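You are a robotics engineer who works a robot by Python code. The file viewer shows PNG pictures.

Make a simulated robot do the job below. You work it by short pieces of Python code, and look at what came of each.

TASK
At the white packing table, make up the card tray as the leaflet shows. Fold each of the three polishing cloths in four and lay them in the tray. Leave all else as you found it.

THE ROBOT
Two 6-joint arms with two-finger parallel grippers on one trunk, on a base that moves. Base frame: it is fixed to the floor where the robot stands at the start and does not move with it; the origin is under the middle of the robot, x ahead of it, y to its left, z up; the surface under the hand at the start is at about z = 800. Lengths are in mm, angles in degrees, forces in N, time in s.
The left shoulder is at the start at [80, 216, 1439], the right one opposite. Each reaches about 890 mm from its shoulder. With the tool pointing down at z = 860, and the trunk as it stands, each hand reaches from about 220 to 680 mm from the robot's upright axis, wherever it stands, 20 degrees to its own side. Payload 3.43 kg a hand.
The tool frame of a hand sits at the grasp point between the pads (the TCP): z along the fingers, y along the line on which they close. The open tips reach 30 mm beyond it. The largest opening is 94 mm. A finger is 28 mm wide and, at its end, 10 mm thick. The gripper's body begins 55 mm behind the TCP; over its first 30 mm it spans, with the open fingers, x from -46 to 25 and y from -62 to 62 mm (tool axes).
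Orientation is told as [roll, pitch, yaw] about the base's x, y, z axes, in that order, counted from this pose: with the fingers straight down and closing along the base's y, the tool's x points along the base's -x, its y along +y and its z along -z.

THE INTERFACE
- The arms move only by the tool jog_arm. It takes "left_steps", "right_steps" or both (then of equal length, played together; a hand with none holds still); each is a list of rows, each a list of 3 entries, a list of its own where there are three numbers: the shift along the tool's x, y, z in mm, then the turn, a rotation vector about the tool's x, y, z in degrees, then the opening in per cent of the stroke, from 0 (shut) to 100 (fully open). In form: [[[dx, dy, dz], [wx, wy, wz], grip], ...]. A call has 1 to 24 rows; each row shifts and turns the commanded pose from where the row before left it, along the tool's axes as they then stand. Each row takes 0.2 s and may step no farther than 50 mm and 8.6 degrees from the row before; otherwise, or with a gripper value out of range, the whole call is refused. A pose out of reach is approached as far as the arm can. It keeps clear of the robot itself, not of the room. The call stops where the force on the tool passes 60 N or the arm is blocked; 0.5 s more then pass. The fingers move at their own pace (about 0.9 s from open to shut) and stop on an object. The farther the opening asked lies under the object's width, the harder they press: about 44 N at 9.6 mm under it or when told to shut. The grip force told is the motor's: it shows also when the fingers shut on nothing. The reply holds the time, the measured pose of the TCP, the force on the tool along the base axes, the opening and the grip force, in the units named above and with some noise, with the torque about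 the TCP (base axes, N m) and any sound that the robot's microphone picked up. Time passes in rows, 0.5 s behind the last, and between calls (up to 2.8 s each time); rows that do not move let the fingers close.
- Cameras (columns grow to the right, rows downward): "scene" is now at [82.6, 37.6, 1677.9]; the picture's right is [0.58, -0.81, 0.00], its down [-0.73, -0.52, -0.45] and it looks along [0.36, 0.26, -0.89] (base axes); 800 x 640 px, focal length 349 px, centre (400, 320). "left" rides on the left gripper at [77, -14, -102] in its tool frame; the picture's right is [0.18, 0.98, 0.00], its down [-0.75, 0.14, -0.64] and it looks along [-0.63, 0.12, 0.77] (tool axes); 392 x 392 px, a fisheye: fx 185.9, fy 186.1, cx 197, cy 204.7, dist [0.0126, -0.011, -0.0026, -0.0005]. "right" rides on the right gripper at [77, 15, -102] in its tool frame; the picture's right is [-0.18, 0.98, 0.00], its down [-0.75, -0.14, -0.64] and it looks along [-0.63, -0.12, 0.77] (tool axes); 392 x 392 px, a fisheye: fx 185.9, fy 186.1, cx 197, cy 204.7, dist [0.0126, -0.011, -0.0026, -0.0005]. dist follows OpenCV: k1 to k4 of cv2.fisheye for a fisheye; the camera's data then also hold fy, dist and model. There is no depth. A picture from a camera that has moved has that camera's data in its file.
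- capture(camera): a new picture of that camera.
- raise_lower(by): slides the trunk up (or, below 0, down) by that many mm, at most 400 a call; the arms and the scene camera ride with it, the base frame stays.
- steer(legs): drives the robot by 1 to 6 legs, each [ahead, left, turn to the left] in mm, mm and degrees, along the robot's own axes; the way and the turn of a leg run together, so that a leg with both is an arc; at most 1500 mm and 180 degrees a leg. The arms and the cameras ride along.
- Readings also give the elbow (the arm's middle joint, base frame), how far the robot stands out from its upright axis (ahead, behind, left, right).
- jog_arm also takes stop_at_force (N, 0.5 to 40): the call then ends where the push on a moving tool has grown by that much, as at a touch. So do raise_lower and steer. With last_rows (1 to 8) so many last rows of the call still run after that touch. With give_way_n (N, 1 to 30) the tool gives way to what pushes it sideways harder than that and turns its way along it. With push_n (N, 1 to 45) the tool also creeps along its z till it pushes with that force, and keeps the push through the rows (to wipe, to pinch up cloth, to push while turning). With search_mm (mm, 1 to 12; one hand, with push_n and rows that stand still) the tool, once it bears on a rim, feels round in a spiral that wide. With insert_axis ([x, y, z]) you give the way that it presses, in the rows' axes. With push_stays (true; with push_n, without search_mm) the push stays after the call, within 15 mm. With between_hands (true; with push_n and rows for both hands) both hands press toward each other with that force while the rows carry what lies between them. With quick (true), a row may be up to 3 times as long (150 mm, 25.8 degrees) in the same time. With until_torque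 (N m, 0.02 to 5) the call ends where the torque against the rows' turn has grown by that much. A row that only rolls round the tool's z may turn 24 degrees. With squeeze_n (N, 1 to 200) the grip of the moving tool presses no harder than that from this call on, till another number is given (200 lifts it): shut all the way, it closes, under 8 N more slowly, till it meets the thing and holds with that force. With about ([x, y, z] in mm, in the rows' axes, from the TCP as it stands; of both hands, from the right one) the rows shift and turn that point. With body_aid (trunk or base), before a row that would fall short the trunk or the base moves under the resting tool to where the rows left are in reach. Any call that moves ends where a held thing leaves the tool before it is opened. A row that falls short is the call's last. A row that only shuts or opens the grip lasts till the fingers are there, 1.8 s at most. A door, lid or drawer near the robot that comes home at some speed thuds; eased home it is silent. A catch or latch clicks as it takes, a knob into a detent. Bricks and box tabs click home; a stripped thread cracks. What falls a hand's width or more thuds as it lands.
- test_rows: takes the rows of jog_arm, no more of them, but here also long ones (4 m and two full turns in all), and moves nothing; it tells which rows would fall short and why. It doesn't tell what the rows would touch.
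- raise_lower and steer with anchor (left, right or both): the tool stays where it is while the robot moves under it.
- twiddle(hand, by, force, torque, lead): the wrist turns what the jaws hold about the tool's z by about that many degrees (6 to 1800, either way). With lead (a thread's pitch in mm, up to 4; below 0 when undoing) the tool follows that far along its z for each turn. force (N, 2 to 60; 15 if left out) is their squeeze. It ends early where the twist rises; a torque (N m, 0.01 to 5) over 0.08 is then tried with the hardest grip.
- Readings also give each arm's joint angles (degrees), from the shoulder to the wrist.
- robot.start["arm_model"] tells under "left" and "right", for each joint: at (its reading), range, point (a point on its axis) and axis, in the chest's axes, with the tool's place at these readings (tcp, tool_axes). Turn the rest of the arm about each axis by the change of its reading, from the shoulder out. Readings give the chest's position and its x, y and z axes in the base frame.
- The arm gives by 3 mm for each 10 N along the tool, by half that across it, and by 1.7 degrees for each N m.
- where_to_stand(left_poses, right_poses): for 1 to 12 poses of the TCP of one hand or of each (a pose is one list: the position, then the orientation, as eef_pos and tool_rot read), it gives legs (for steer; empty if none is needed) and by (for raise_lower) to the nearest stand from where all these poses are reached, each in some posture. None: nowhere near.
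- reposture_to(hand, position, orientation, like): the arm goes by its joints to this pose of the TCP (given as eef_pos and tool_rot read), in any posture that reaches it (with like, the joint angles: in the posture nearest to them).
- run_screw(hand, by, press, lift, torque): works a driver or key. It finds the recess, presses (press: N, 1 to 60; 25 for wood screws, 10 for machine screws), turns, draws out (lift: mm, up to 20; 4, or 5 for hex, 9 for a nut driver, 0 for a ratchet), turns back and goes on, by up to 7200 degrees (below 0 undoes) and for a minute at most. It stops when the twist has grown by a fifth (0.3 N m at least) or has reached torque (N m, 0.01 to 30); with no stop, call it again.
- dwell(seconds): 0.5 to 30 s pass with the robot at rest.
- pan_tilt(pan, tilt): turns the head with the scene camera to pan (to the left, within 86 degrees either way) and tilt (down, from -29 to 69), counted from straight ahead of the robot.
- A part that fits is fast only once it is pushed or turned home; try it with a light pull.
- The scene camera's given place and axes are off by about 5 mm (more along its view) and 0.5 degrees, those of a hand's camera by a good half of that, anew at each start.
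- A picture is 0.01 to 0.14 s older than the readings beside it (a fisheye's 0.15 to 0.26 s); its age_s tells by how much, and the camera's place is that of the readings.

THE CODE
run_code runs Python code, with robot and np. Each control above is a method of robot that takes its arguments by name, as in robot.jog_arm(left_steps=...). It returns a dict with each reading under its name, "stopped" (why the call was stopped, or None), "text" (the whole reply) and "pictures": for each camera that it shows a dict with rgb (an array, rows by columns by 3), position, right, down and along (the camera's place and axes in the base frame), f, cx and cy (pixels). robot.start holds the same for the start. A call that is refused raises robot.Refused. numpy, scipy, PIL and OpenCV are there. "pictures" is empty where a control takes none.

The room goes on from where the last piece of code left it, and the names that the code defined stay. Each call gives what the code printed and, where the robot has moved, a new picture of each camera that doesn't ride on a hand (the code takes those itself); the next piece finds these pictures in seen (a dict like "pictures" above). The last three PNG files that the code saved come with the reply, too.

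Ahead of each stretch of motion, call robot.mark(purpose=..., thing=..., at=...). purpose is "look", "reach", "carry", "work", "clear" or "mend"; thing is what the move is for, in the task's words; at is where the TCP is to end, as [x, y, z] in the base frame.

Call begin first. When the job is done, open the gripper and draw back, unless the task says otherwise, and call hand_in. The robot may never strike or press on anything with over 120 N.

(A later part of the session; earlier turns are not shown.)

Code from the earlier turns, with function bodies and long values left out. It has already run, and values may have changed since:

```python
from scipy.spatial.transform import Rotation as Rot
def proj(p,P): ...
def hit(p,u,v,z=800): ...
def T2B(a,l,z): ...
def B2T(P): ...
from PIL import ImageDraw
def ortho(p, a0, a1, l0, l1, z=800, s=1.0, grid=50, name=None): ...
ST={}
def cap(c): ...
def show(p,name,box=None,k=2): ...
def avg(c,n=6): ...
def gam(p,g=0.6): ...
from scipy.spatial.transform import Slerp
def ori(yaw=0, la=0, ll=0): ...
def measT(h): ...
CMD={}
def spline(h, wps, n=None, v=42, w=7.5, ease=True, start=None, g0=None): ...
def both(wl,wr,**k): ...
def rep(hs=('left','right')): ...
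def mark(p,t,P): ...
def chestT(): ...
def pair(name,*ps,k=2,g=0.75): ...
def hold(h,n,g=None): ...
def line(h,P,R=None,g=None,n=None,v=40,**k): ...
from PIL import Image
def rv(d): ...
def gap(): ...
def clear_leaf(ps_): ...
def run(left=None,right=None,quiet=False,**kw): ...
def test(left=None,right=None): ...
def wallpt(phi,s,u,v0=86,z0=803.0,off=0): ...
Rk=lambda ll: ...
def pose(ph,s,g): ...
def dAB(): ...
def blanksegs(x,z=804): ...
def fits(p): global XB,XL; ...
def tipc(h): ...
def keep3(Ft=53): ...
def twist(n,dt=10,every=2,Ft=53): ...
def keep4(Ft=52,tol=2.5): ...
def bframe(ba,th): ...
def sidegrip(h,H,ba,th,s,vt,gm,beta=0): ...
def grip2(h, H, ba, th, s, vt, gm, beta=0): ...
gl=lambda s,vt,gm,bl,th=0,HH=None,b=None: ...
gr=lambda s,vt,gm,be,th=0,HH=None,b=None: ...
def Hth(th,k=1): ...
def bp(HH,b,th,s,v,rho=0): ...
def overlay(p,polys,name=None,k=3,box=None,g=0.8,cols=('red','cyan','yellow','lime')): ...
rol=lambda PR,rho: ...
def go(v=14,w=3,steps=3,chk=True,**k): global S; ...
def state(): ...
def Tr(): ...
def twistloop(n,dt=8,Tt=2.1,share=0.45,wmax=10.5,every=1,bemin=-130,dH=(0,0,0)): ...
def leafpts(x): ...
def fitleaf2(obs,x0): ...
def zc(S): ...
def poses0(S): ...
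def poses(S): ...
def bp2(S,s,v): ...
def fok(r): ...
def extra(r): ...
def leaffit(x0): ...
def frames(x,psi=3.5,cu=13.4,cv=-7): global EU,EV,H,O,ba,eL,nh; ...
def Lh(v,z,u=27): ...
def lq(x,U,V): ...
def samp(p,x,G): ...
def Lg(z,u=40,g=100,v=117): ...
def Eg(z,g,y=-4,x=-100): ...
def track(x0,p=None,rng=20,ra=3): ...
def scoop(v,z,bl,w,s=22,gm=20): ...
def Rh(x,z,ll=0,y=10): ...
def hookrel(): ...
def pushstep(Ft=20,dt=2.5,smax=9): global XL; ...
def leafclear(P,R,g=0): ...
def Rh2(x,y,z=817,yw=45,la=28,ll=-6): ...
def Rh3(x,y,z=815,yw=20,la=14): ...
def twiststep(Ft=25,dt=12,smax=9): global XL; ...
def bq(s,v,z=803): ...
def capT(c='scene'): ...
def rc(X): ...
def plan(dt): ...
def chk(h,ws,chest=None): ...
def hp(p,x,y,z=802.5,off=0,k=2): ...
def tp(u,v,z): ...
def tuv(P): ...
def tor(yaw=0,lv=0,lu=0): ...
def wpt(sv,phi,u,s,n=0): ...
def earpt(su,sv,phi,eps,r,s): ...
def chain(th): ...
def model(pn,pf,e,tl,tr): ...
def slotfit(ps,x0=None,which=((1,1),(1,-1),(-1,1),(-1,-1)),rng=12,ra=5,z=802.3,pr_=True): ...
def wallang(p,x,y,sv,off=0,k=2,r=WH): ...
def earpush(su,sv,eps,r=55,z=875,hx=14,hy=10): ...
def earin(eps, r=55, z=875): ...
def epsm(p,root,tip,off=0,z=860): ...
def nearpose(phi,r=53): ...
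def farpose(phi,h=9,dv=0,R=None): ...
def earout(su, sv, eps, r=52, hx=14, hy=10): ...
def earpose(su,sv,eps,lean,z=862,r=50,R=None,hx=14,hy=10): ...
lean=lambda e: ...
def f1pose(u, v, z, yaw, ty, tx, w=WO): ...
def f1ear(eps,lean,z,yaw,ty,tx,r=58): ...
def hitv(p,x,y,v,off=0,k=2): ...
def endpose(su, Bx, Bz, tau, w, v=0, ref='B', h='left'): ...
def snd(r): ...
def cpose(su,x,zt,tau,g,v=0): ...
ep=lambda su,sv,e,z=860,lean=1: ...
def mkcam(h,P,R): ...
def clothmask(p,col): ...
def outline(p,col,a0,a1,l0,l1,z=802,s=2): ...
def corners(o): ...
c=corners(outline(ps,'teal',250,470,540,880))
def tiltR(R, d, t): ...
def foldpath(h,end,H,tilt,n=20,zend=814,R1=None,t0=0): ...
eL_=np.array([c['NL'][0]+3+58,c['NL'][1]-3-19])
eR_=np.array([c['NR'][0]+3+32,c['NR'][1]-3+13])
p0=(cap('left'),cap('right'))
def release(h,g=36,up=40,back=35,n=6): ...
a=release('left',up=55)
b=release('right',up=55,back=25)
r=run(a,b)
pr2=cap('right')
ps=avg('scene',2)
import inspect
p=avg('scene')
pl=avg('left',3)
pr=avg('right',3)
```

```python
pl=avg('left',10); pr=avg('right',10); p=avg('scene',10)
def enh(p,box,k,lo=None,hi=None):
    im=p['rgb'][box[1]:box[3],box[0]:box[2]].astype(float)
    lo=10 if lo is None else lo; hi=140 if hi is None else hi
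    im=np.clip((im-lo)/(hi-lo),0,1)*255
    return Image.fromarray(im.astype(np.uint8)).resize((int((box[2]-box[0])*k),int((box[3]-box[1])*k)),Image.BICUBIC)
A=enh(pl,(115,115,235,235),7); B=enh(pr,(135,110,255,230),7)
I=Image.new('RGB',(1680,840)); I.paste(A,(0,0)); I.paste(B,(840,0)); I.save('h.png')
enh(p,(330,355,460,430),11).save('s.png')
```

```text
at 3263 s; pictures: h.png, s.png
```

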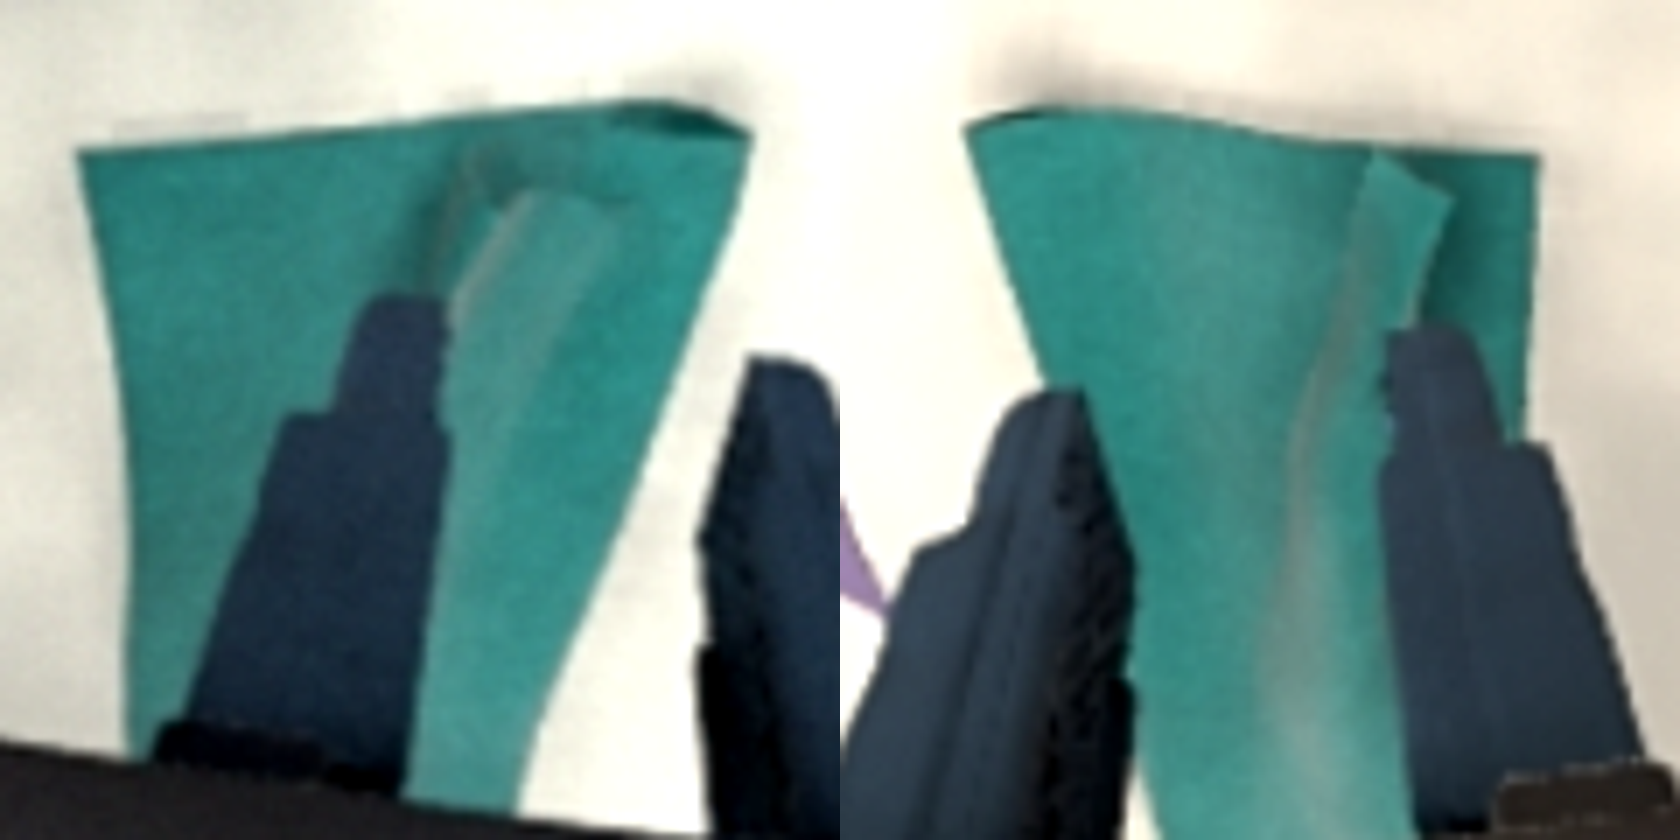

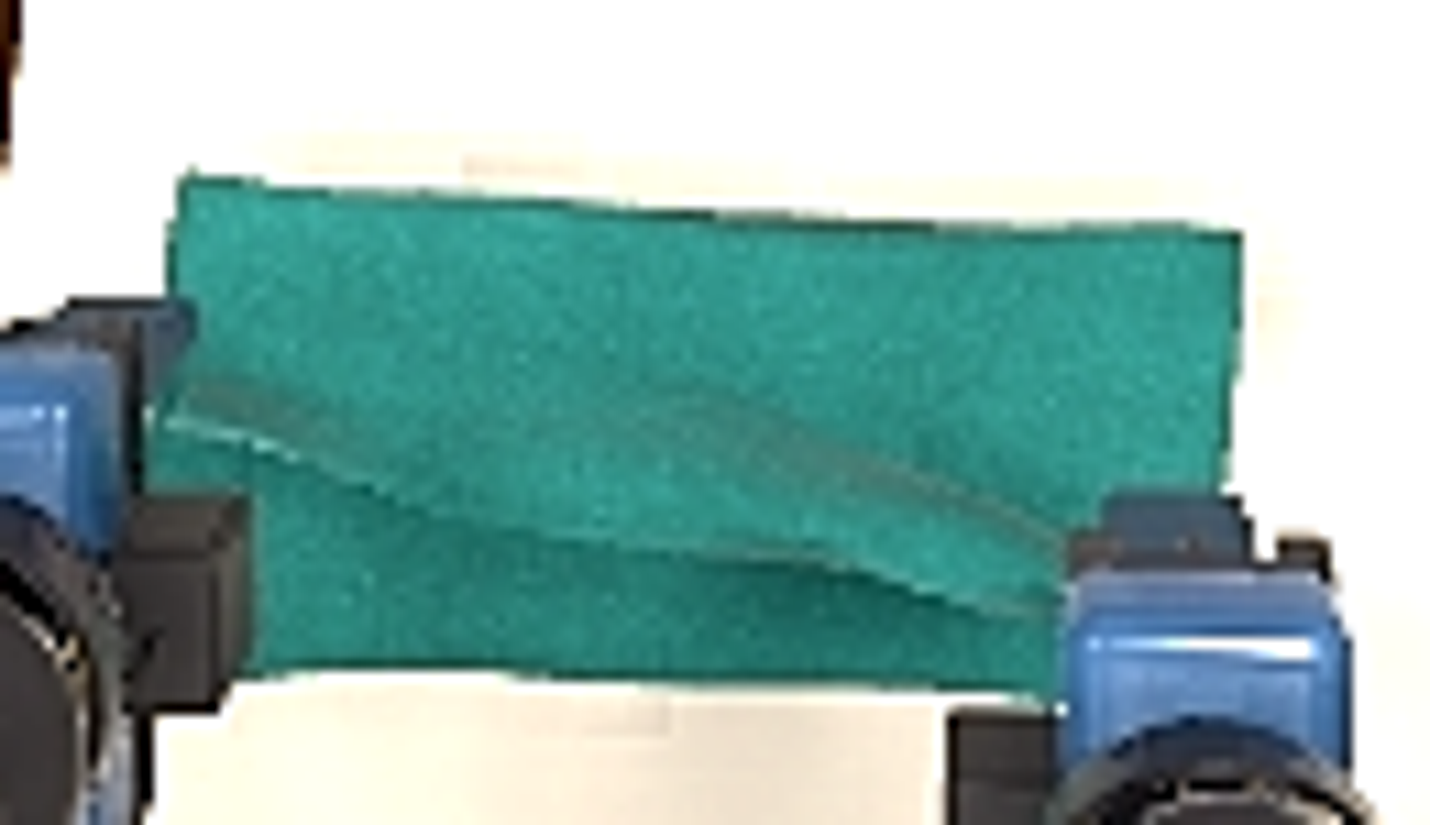

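```python
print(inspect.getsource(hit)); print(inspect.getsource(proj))
def ray(p,uv):
    A=B2T(hit(p,uv,800)); C=B2T(np.array(p['position'])); d=A-C; return C,d/np.linalg.norm(d)
def tri(*rs):
    M=np.zeros((3,3)); b=np.zeros(3)
    for C,d in rs: Q=np.eye(3)-np.outer(d,d); M+=Q; b+=Q@C
    X=np.linalg.solve(M,b); return X.round(1),[round(float(np.linalg.norm(np.cross(X-C,d))),1) for C,d in rs]
uL=lambda x,y:((x+.5)/7-.5+115,(y+.5)/7-.5+115); uR=lambda x,y:((x-840+.5)/7-.5+135,(y+.5)/7-.5+110); uS=lambda x,y:((x+.5)/11-.5+330,(y+.5)/11-.5+355)
print('L apex',tri(ray(pl,uL(752,133)),ray(p,uS(185,175))))
print('R apex',tri(ray(pr,uR(965,128)),ray(p,uS(1243,232))))
for z in(802,810,818):
    print(z,[B2T(hit(pl,uL(*q),z)).round(1) for q in((752,133),(670,100),(78,150),(480,150),(520,190),(620,210))])
    print(z,[B2T(hit(pr,uR(*q),z)).round(1) for q in((965,128),(1050,105),(1538,155),(1378,150),(1452,200))])
print(ST['robot x, y, heading'],chestT()[0])
```

```text
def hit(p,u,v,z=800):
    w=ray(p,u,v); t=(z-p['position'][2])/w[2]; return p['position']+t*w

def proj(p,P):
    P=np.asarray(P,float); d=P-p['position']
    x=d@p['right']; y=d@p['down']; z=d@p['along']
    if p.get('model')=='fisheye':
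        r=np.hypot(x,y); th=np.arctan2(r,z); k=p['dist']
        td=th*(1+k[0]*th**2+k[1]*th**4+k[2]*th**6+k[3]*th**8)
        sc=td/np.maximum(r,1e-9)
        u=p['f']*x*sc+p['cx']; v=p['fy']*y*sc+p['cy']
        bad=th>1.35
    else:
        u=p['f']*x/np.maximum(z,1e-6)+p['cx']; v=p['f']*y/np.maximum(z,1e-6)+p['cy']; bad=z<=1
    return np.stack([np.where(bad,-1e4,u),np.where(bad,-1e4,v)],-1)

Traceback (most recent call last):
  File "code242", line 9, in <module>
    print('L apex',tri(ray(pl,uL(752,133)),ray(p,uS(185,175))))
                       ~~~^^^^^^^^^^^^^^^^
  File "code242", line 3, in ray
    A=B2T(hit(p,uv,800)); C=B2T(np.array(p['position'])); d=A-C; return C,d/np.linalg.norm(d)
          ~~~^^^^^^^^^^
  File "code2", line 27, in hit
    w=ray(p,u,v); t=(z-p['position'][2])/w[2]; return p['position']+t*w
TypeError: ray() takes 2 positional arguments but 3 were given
at 3263 s; pictures: none, as the robot has not moved
```

```python
import linecache, ast
src=''.join(linecache.getlines('code2'))
fn=[n for n in ast.parse(src).body if isinstance(n,ast.FunctionDef)]
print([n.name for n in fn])
for n in fn:
    if n.name in('ray','tri'): s=ast.get_source_segment(src,n); print(s); exec(s,globals())
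def tray_(p,uv):
    A=B2T(hit(p,uv[0],uv[1],800)); C=B2T(np.array(p['position'])); d=A-C; return C,d/np.linalg.norm(d)
def tri2(*rs):
    M=np.zeros((3,3)); b=np.zeros(3)
    for C,d in rs: Q=np.eye(3)-np.outer(d,d); M+=Q; b+=Q@C
    X=np.linalg.solve(M,b); return X.round(1),[round(float(np.linalg.norm(np.cross(X-C,d))),1) for C,d in rs]
print('L apex',tri2(tray_(pl,uL(752,133)),tray_(p,uS(185,175))))
print('R apex',tri2(tray_(pr,uR(965,128)),tray_(p,uS(1243,232))))
for z in(802,810,818):
    print(z,[B2T(hit(pl,*uL(*q),z)).round(1) for q in((752,133),(670,100),(78,150),(480,150),(520,190),(620,210))])
    print(z,[B2T(hit(pr,*uR(*q),z)).round(1) for q in((965,128),(1050,105),(1538,155),(1378,150),(1452,200))])
print(ST['robot x, y, heading'],chestT()[0])
print(proj(pl,hit(pl,222,134,802)))
```

```text
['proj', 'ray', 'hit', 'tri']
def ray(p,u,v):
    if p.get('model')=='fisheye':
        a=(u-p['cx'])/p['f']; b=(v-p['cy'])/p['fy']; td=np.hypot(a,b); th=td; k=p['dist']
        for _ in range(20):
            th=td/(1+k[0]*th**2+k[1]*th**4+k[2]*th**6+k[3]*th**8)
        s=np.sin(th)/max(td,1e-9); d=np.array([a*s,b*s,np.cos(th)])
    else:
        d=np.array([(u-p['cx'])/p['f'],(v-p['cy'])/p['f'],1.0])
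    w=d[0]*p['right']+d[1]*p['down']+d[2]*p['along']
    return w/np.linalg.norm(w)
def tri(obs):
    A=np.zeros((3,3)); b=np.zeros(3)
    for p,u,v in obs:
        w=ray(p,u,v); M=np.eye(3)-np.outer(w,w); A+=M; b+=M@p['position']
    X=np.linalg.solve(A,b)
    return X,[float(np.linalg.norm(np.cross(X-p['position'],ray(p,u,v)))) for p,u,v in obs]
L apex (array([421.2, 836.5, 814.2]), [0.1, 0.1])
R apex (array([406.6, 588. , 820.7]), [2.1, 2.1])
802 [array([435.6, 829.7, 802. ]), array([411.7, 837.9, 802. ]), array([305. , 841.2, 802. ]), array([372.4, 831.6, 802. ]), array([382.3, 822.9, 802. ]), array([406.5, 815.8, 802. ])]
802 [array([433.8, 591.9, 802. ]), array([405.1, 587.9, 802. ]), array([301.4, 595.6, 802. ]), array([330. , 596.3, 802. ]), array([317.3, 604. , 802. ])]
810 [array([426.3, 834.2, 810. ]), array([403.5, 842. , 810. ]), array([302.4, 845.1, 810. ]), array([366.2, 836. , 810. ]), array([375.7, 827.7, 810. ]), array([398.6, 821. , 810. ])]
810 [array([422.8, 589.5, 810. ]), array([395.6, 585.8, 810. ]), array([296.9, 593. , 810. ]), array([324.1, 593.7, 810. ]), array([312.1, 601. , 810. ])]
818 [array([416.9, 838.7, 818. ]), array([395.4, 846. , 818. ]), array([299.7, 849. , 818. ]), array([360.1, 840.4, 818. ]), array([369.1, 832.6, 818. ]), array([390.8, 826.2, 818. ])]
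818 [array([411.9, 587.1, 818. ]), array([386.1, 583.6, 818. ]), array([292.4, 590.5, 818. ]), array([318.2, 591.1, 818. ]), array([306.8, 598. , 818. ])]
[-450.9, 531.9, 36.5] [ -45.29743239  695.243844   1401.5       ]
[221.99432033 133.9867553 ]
at 3263 s; pictures: none, as the robot has not moved
```

```python
RL=ori(-93); RR=ori(87)
PL=np.array([414,820,862.]); PR=np.array([404,605,862.])
mark('mend','teal polishing cloth (hem left by first fold)',[414,820,833])
wl,wr=both([(PL+[-25,3,16],ori(-92,10),33),(PL,RL,33)],[(PR+[-30,2,16],ori(88,10),33),(PR,RR,33)])
print(len(wl)); print(chk('left',wl)[[0,-1]],chk('right',wr)[[0,-1]])
assert test(wl,wr)
run(wl,wr)
pl=avg('left',6); pr=avg('right',6)
A=enh(pl,(120,110,280,270),5); B=enh(pr,(115,110,275,270),5)
I=Image.new('RGB',(1600,800)); I.paste(A,(0,0)); I.paste(B,(800,0))
d=ImageDraw.Draw(I)
for h,pp,x0,ox in(('left',pl,120,0),('right',pr,115,800)):
    P,R=measT(h)
    for sg in(-1,1):
        q=[proj(pp,T2B(*np.r_[(P+R[:,0]*x+R[:,1]*sg*y)[:2],803])) for x,y in((-14,15.5),(14,15.5),(14,25.5),(-14,25.5),(-14,15.5))]
        d.line([((u-x0+.5)*5+ox,(v-110+.5)*5) for u,v in q],fill=(255,0,0),width=1)
I.save('h.png')
```

```text
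7
[[ -21.  -26.  123.   -9.  -63.  -68.    0.]
 [ -14.    6.   95.    0. -101.  -80.    0.]] [[ -45.  -25.  122.  -27.  -75.  -42.    0.]
 [ -19.    5.   95.    0. -101.  -68.    0.]]
left P [414.5 821.2 861. ] cmd-meas [-0.5 -1.2  1. ] z [-0.  0. -1.] F [1.7 1.8 0.9] w 31.1 gf 0.1 J [-13.5, 5.7, 0.0, 94.9, 0.0, -100.7, -79.9]
right P [403.5 604.2 860.2] cmd-meas [0.5 0.8 1.8] z [-0.01  0.   -1.  ] F [-1.5 -0.7  0.5] w 30.4 gf 0.1 J [-18.4, 5.3, 0.0, 95.2, 0.2, -100.7, -68.6]
at 3264 s; pictures: scene, h.png
```

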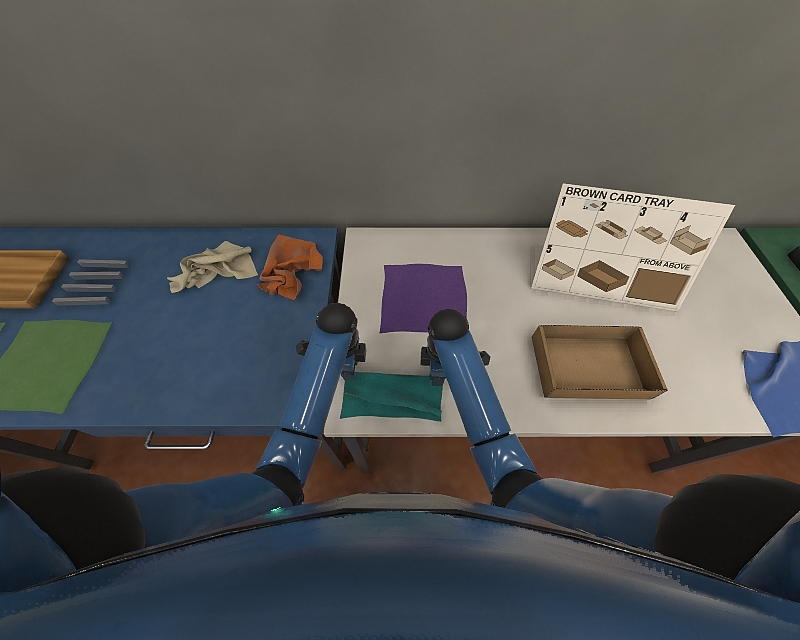

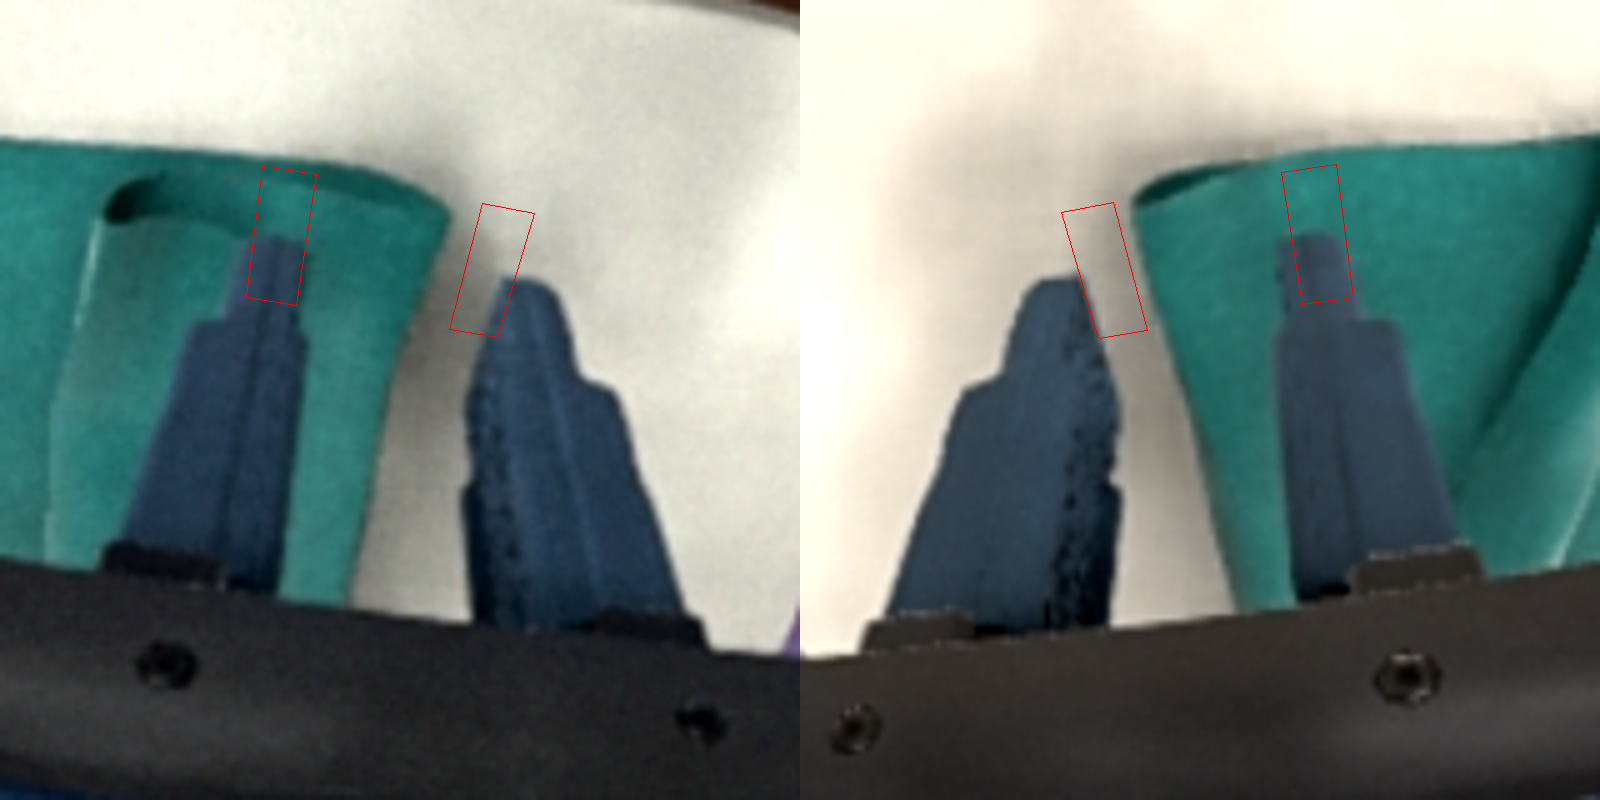

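```python
pl2=avg('left',16); p2=avg('scene',12)
im=pl2['rgb'][125:215,115:225].astype(float); g=im.sum(2)/3
Image.fromarray((np.clip((g-35)/(95-35),0,1)*255).astype(np.uint8)).resize((1320,1080),Image.BICUBIC).save('h.png')
im=np.array(ortho(p2,280,450,570,870,z=808,s=4,grid=0)).astype(float).sum(2)/3
I=Image.fromarray((np.clip((im-50)/(100-50),0,1)*255).astype(np.uint8)).convert('RGB'); d=ImageDraw.Draw(I)
for a in range(300,450,25): d.line([(0,(450-a)*4),(30,(450-a)*4)],fill=(255,0,0)); d.text((32,(450-a)*4-5),str(a),fill=(255,0,0))
for l in range(600,870,50): d.text(((870-l)*4,2),str(l),fill=(255,0,0))
I.save('o.png')
```

```text
at 3264 s; pictures: h.png, o.png
```

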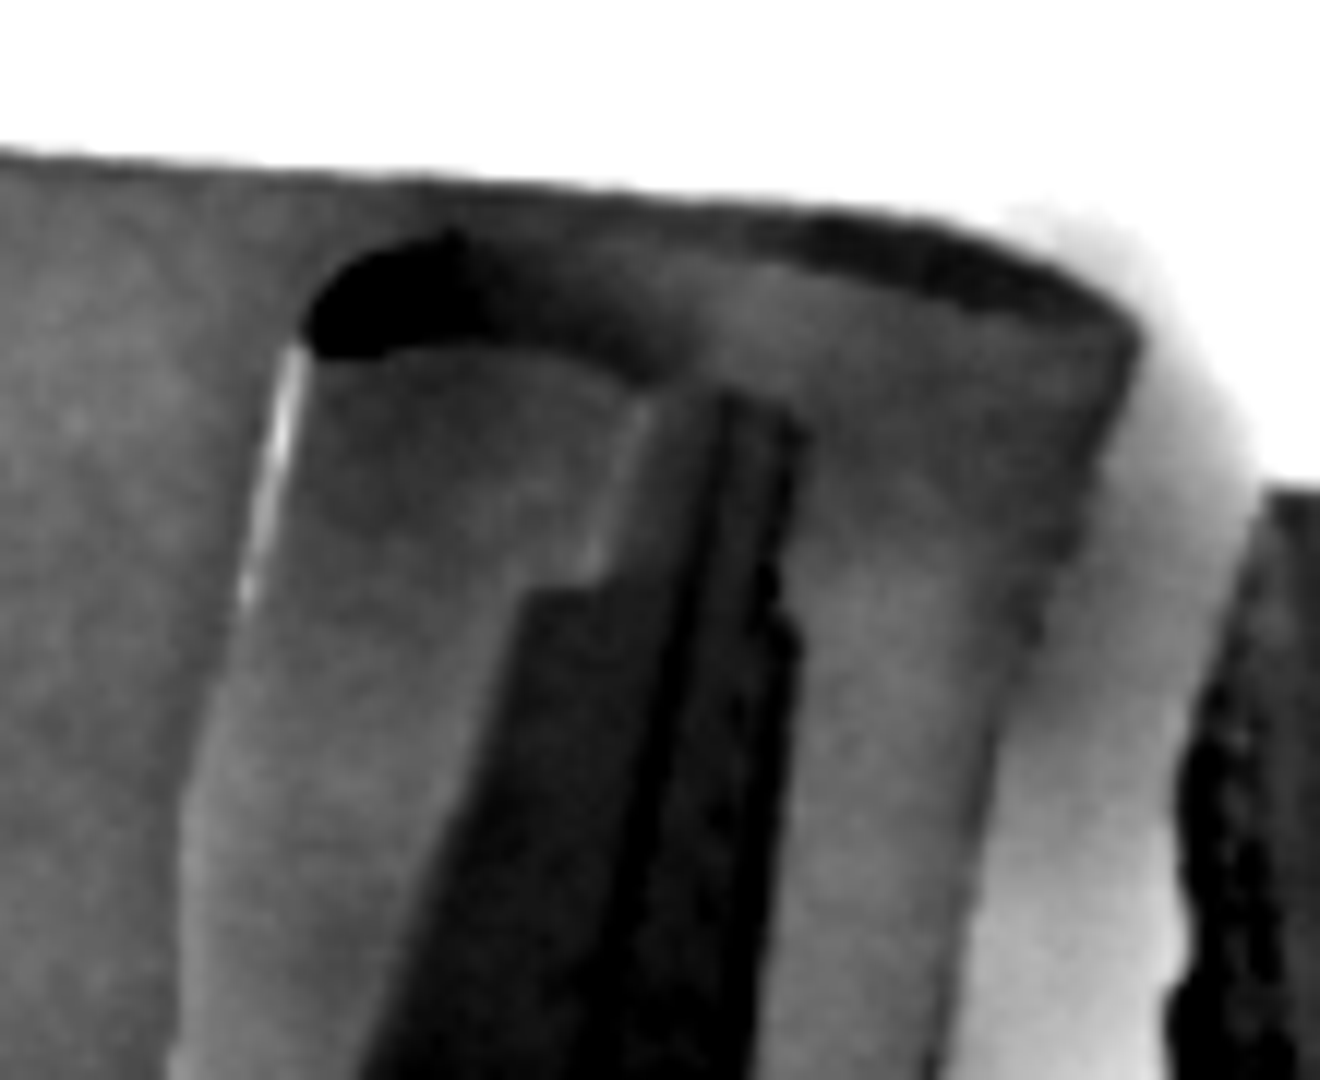

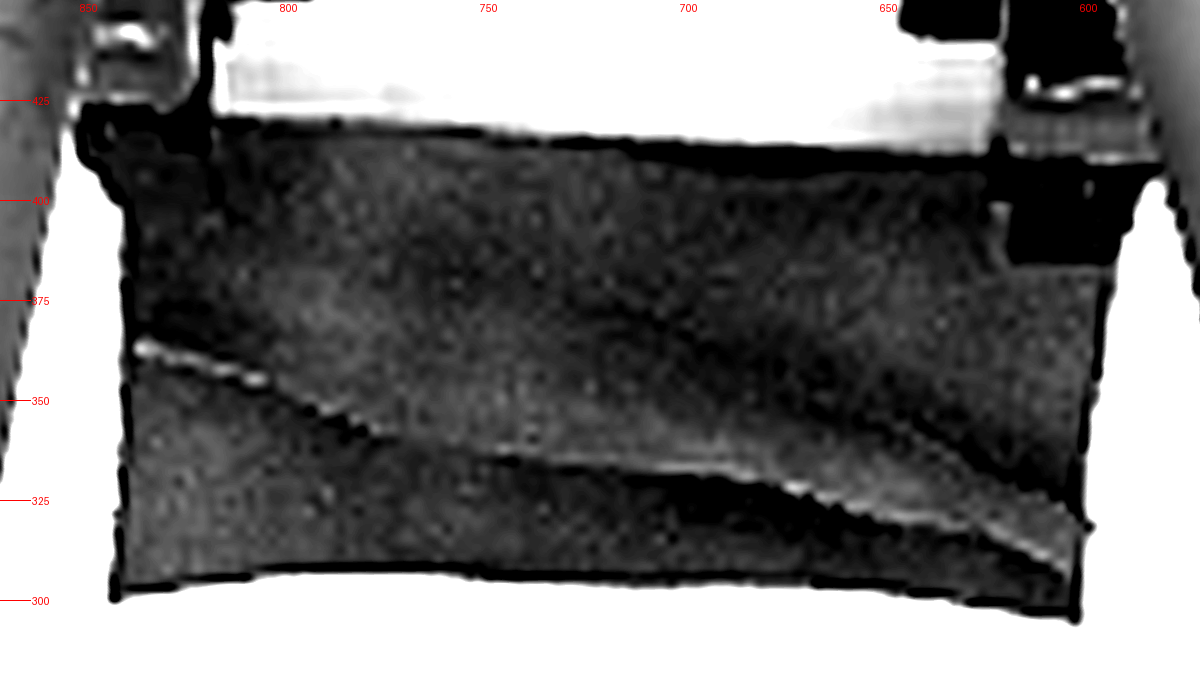

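```python
u2=lambda x,y:((x+.5)/12-.5+115,(y+.5)/12-.5+125)
print('crest',tri2(tray_(pl2,u2(298,348)),tray_(p2,proj(p2,T2B(363.5,837,808)))))
print('apex',tri2(tray_(pl2,u2(1140,335)),tray_(p,uS(185,175))))
def onl(p,uv,l):
    C,d=tray_(p,uv); return (C+d*(l-C[1])/d[1]).round(1)
for l in(835,838,841):
    print(l,[tuple(onl(pl2,u2(*q),l)[[0,2]]) for q in((300,170),(930,220),(1140,335),(950,305),(750,258),(460,235),(305,345),(480,340),(640,390))])
```

```text
crest (array([361.5, 833.1, 819.3]), [3.0, 3.0])
apex (array([422.8, 836.1, 813. ]), [1.2, 1.2])
835 [(np.float64(356.8), np.float64(794.3)), (np.float64(408.1), np.float64(793.7)), (np.float64(424.0), np.float64(812.0)), (np.float64(410.0), np.float64(810.7)), (np.float64(394.8), np.float64(805.8)), (np.float64(372.6), np.float64(806.1)), (np.float64(366.3), np.float64(827.5)), (np.float64(378.0), np.float64(824.7)), (np.float64(389.8), np.float64(830.3))]
838 [(np.float64(359.0), np.float64(802.2)), (np.float64(407.9), np.float64(801.6)), (np.float64(423.1), np.float64(819.0)), (np.float64(409.8), np.float64(817.8)), (np.float64(395.2), np.float64(813.0)), (np.float64(374.1), np.float64(813.3)), (np.float64(368.1), np.float64(833.8)), (np.float64(379.2), np.float64(831.1)), (np.float64(390.5), np.float64(836.5))]
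841 [(np.float64(361.2), np.float64(810.0)), (np.float64(407.8), np.float64(809.4)), (np.float64(422.2), np.float64(826.0)), (np.float64(409.5), np.float64(824.8)), (np.float64(395.7), np.float64(820.3)), (np.float64(375.6), np.float64(820.6)), (np.float64(369.9), np.float64(840.0)), (np.float64(380.4), np.float64(837.5)), (np.float64(391.2), np.float64(842.6))]
at 3264 s; pictures: none, as the robot has not moved
```

```python
wl,wr=both([([430,820,852],RL,33)],[([405,605,850],RR,33)],v=12)
run(wl,wr,quiet=True)
pl2=avg('left',12)
im=pl2['rgb'][120:230,85:225].astype(float); g=im.sum(2)/3
Image.fromarray((np.clip((g-35)/(95-35),0,1)*255).astype(np.uint8)).resize((1400,1100),Image.BICUBIC).save('h.png')
rep()
```

```text
left P [430.6 821.5 851. ] cmd-meas [-0.6 -1.5  1. ] z [-0.  0. -1.] F [2.  2.5 1.1] w 31.1 gf 0.0 J [-12.9, 8.0, 0.0, 90.1, 0.0, -98.3, -80.4]
right P [404.8 603.9 848.2] cmd-meas [0.2 1.1 1.8] z [-0.  0. -1.] F [-0.6 -1.4  0. ] w 30.4 gf 0.1 J [-18.3, 5.3, 0.0, 93.0, 0.1, -98.5, -68.6]
at 3265 s; pictures: scene, h.png
```

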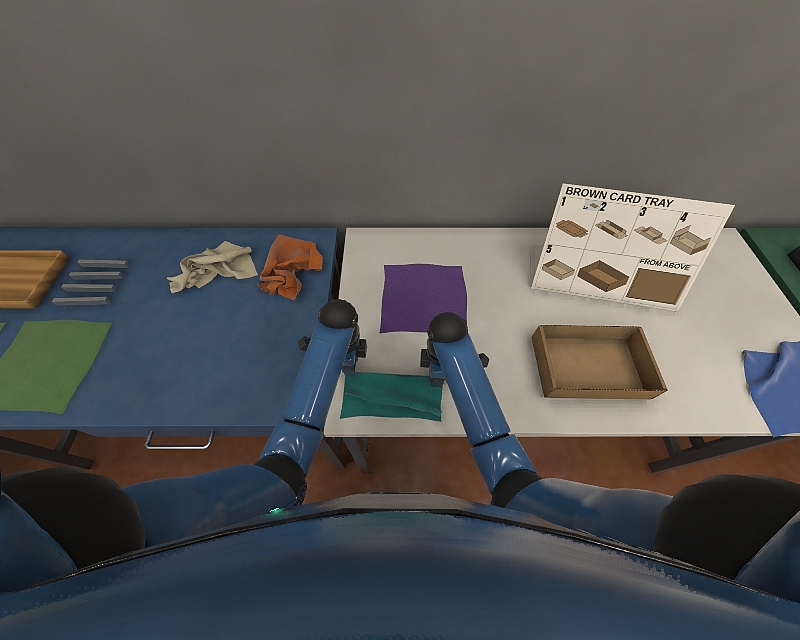

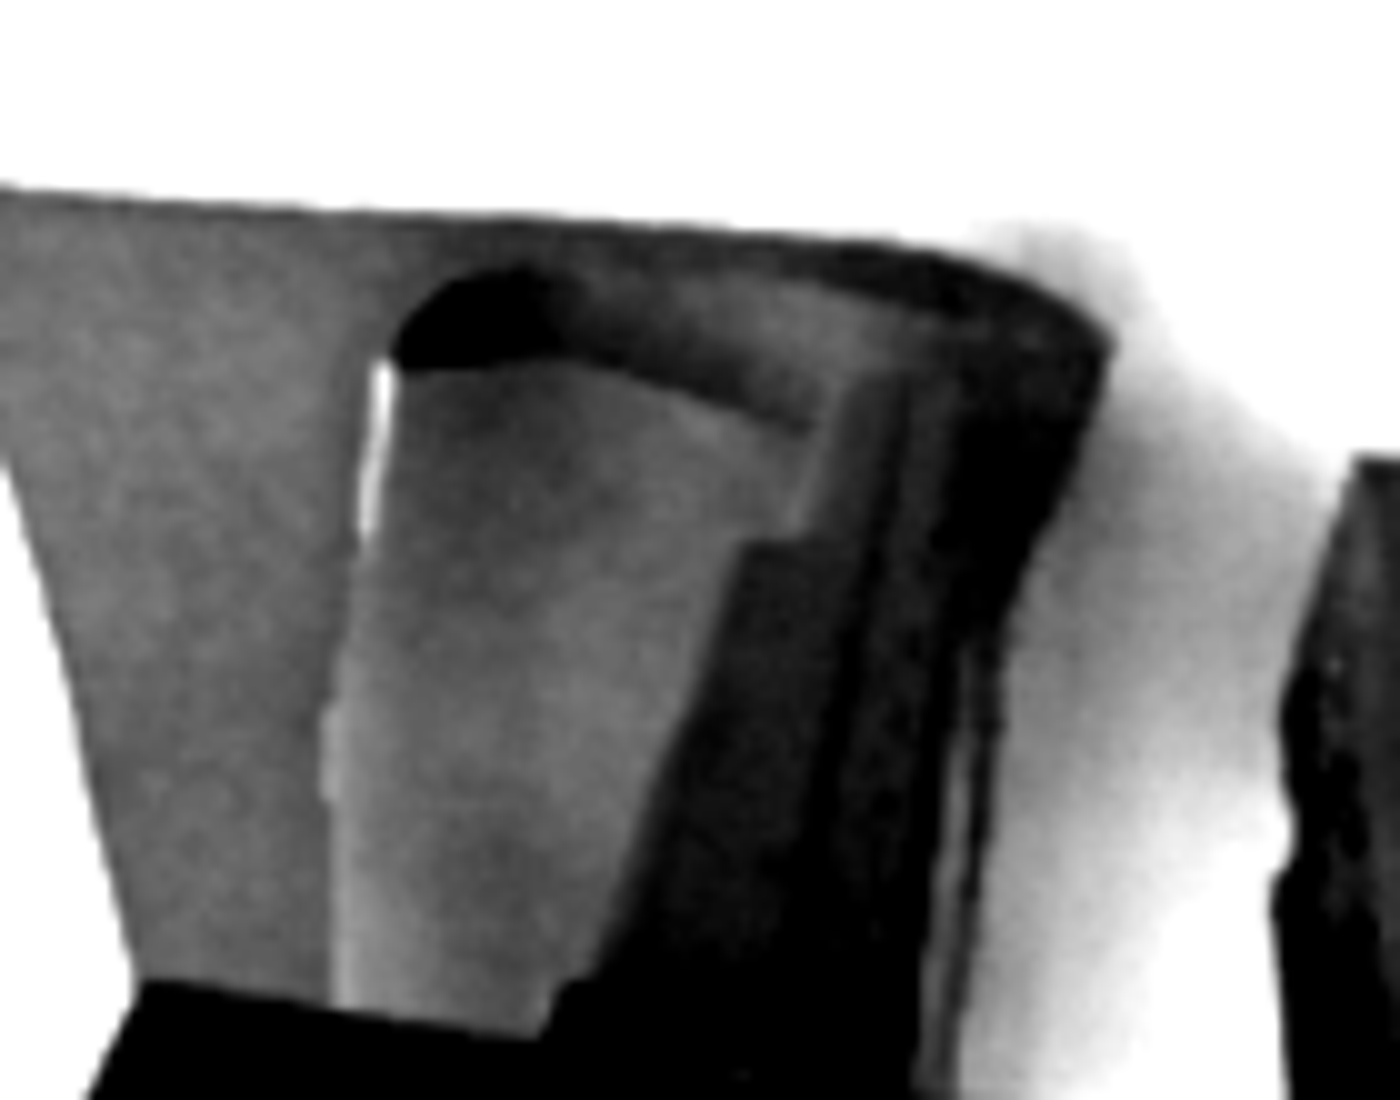

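```python
wl,wr=both([([436,808,848],RL,33),([434,804,841],RL,33),([422,803,838],RL,33),([412,802,836],RL,33)],[([405,605,842],RR,33),([405,605,836],RR,33)],v=8)
print(len(wl)); run(wl,wr)
def hands(name='h.png',bl=(100,110,280,250),br=(115,110,295,250),k=4.5,n=6,lo=10,hi=140):
    global pl,pr
    pl=avg('left',n); pr=avg('right',n)
    A=enh(pl,bl,k,lo,hi); B=enh(pr,br,k,lo,hi); I=Image.new('RGB',(A.width+B.width,max(A.height,B.height))); I.paste(A,(0,0)); I.paste(B,(A.width,0)); I.save(name)
hands(hi=120)
```

```text
7
left P [412.6 803.7 835.4] cmd-meas [-0.6 -1.7  0.6] z [ 0.  0. -1.] F [2.  1.2 1.8] w 31.1 gf 0.0 J [-16.0, 5.9, 0.0, 90.0, 0.0, -95.9, -77.3]
right P [404.2 603.8 834.3] cmd-meas [0.8 1.2 1.7] z [-0.  0. -1.] F [ 0.2 -1.5  0.5] w 30.4 gf 0.1 J [-18.3, 5.2, 0.0, 90.6, 0.1, -96.0, -68.6]
at 3267 s; pictures: scene, h.png
```

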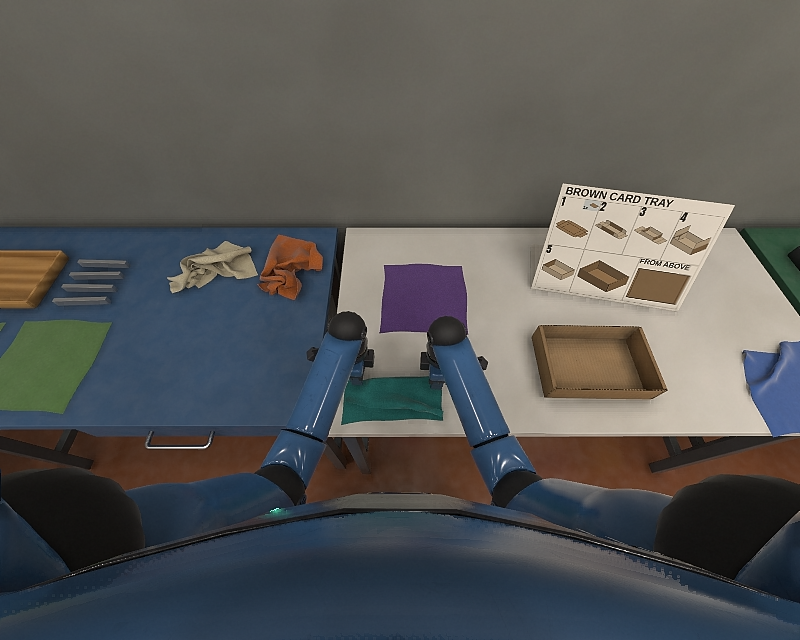

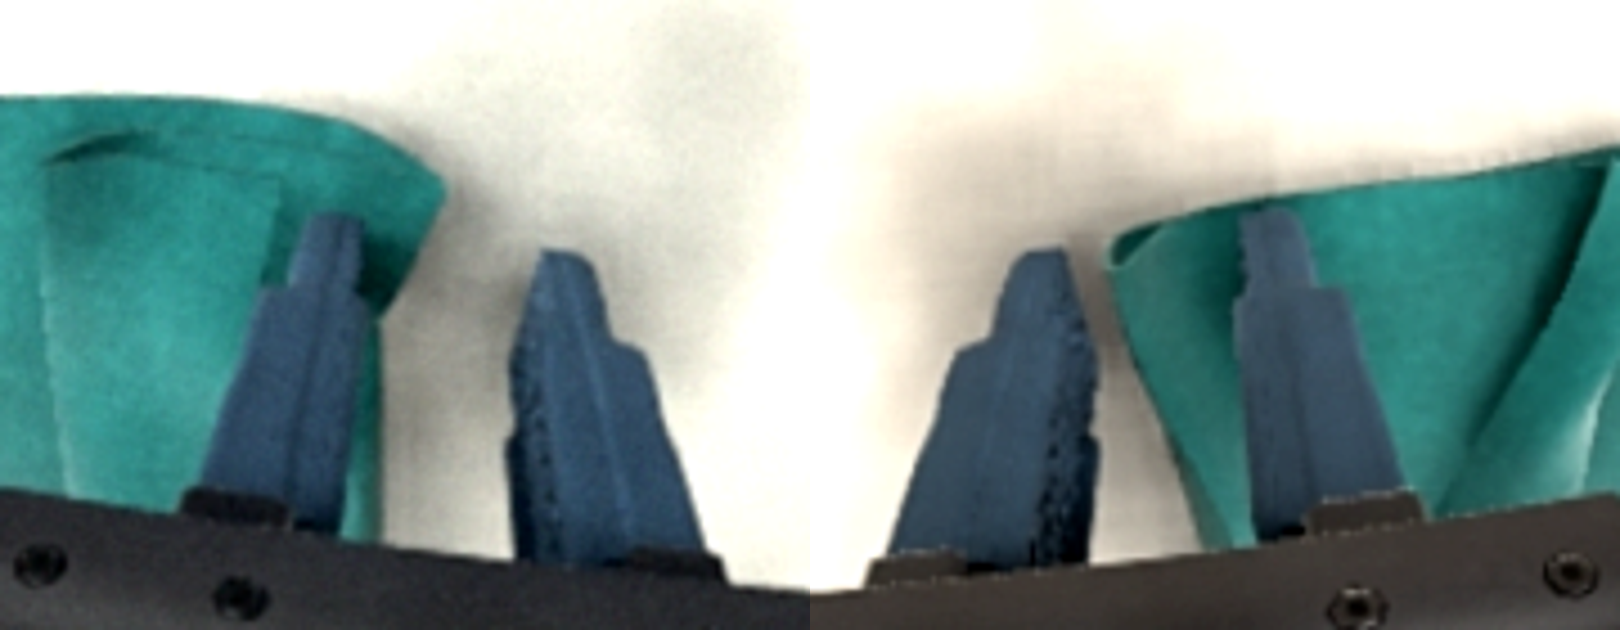

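```python
def pinchrows(h,g0,still=3,step=5):
    gs=list(np.arange(g0-step,0,-step))+[0,0,0,0]
    return hold(h,still,g0)+[(CMD[h][0],CMD[h][1],float(g)) for g in gs]
r=run(pinchrows('left',33,4,4),pinchrows('right',33,4,4),push_n=7)
hands(hi=120)
```

```text
left P [412.2 803.4 832.7] cmd-meas [-0.1 -0.1 -2.2] z [-0.    0.01 -1.  ] F [0.6 0.9 7.5] w 0.0 gf 34.3 J [-16.2, 6.1, 0.0, 89.1, -0.2, -95.6, -77.2]
right P [404.8 604.2 832.5] cmd-meas [-0.3  0.1 -2. ] z [-0.  0. -1.] F [ 2.  -0.7  6.5] w 2.4 gf 43.6 J [-18.2, 5.4, 0.0, 90.0, 0.2, -95.5, -68.8]
at 3271 s; pictures: scene, h.png
```

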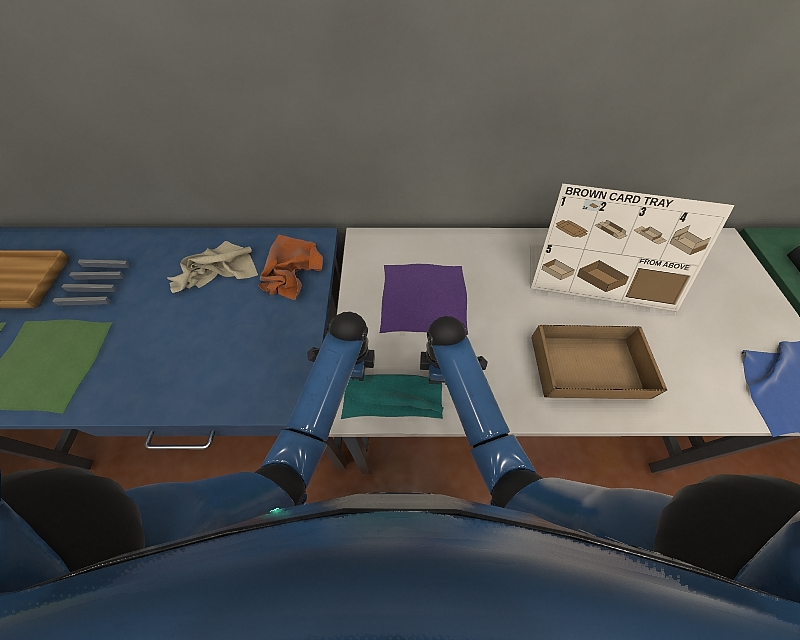

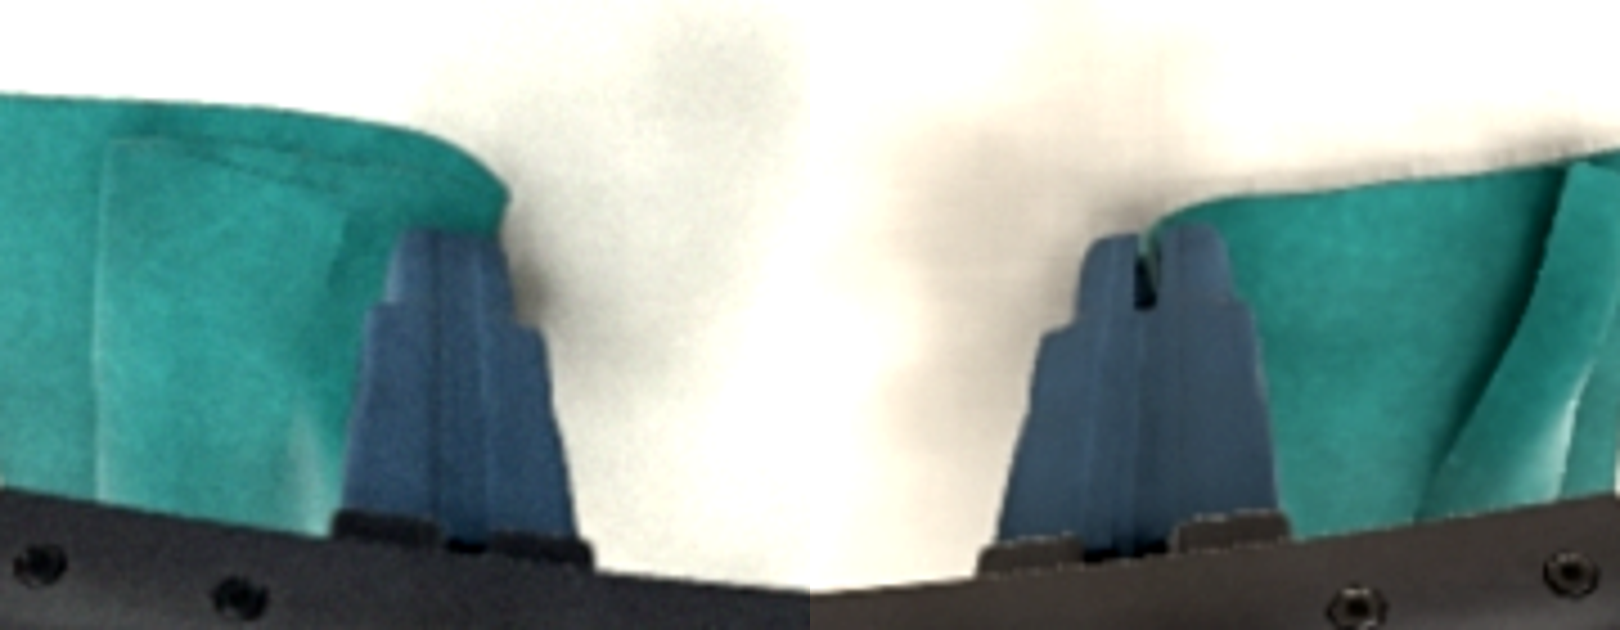

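```python
mark('mend','teal polishing cloth (left pinch missed)',[410,788,833])
wl=[(np.array([412,803,840.]),RL,0),(np.array([412,800,850.]),RL,15),(np.array([411,794,854.]),RL,36),(np.array([410,789,854.]),RL,36),(np.array([410,788,854.]),RL,36)]
run(wl)
pl=avg('left',10)
def foot(h,pp,box,k,z=803,lo=10,hi=120,w=None):
    I=enh(pp,box,k,lo,hi); d=ImageDraw.Draw(I); P,R=measT(h); w=(ST[h+'_grip_width'] if w is None else w)/2
    for sg in(-1,1):
        q=[proj(pp,T2B(*np.r_[(P+R[:,0]*x+R[:,1]*sg*y)[:2],z])) for x,y in((-14,w),(14,w),(14,w+10),(-14,w+10),(-14,w))]
        d.line([((u-box[0]+.5)*k,(v-box[1]+.5)*k) for u,v in q],fill=(255,0,0),width=1)
    return I
foot('left',pl,(100,100,280,250),7,z=812).save('h.png')
```

```text
left P [410.6 788.5 853.9] cmd-meas [-0.6 -0.5  0.1] z [-0. -0. -1.] F [0.6 2.8 0.1] w 33.9 gf 0.0 J [-18.2, 6.5, 0.0, 92.5, 0.1, -99.2, -75.1]
at 3273 s; pictures: scene, h.png
```

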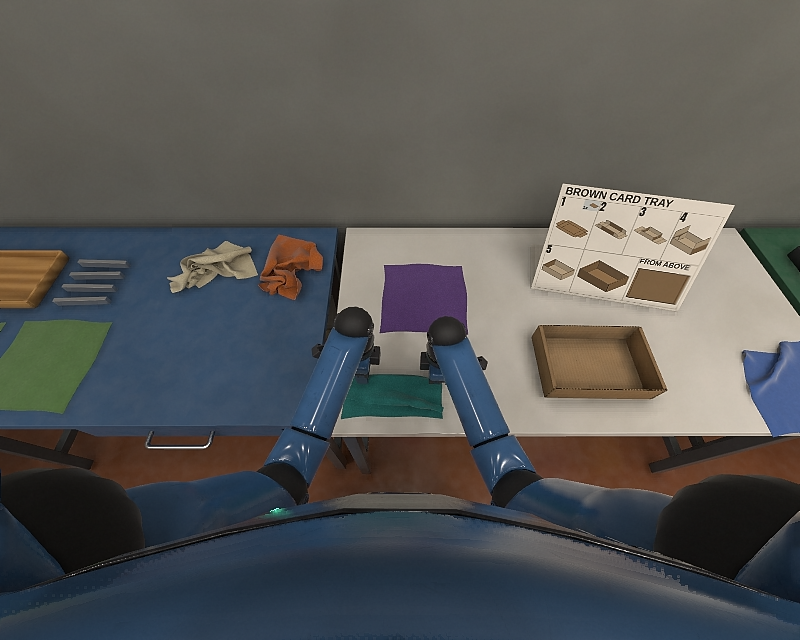

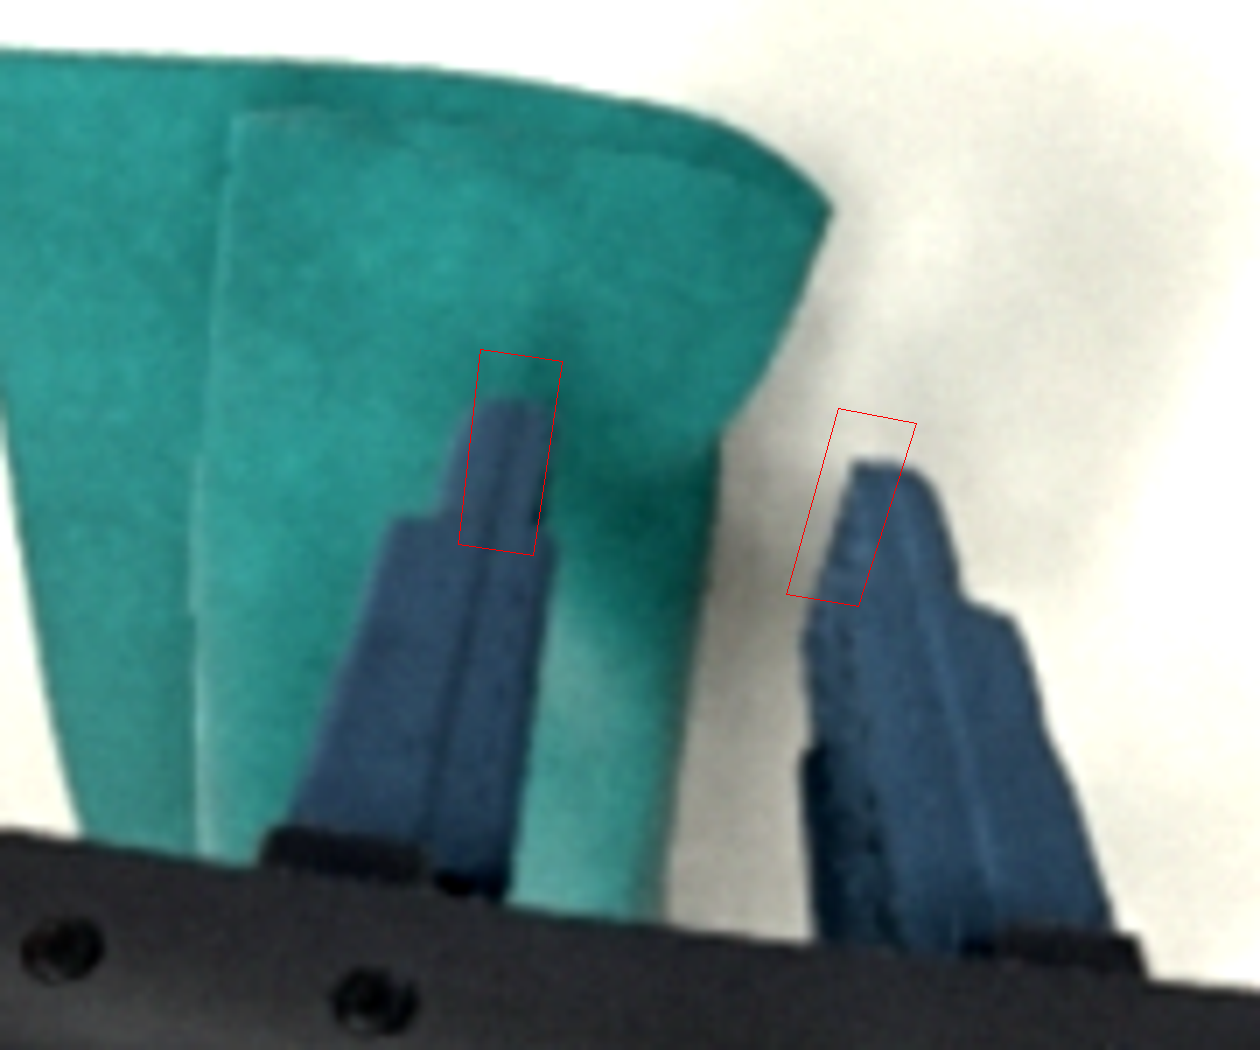

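```python
run(line('left',[410,788,835.5],v=8),quiet=True)
r=run(pinchrows('left',36,3,4),push_n=7)
hands(hi=120,bl=(100,90,280,230),br=(115,90,295,230))
```

```text
left P [411.2 788.1 833.1] cmd-meas [-0.2 -0.2 -2.2] z [ 0.01 -0.   -1.  ] F [1.5 1.6 7.2] w 2.1 gf 44.1 J [-18.2, 6.3, 0.0, 89.0, 0.1, -95.0, -75.1]
at 3279 s; pictures: scene, h.png
```

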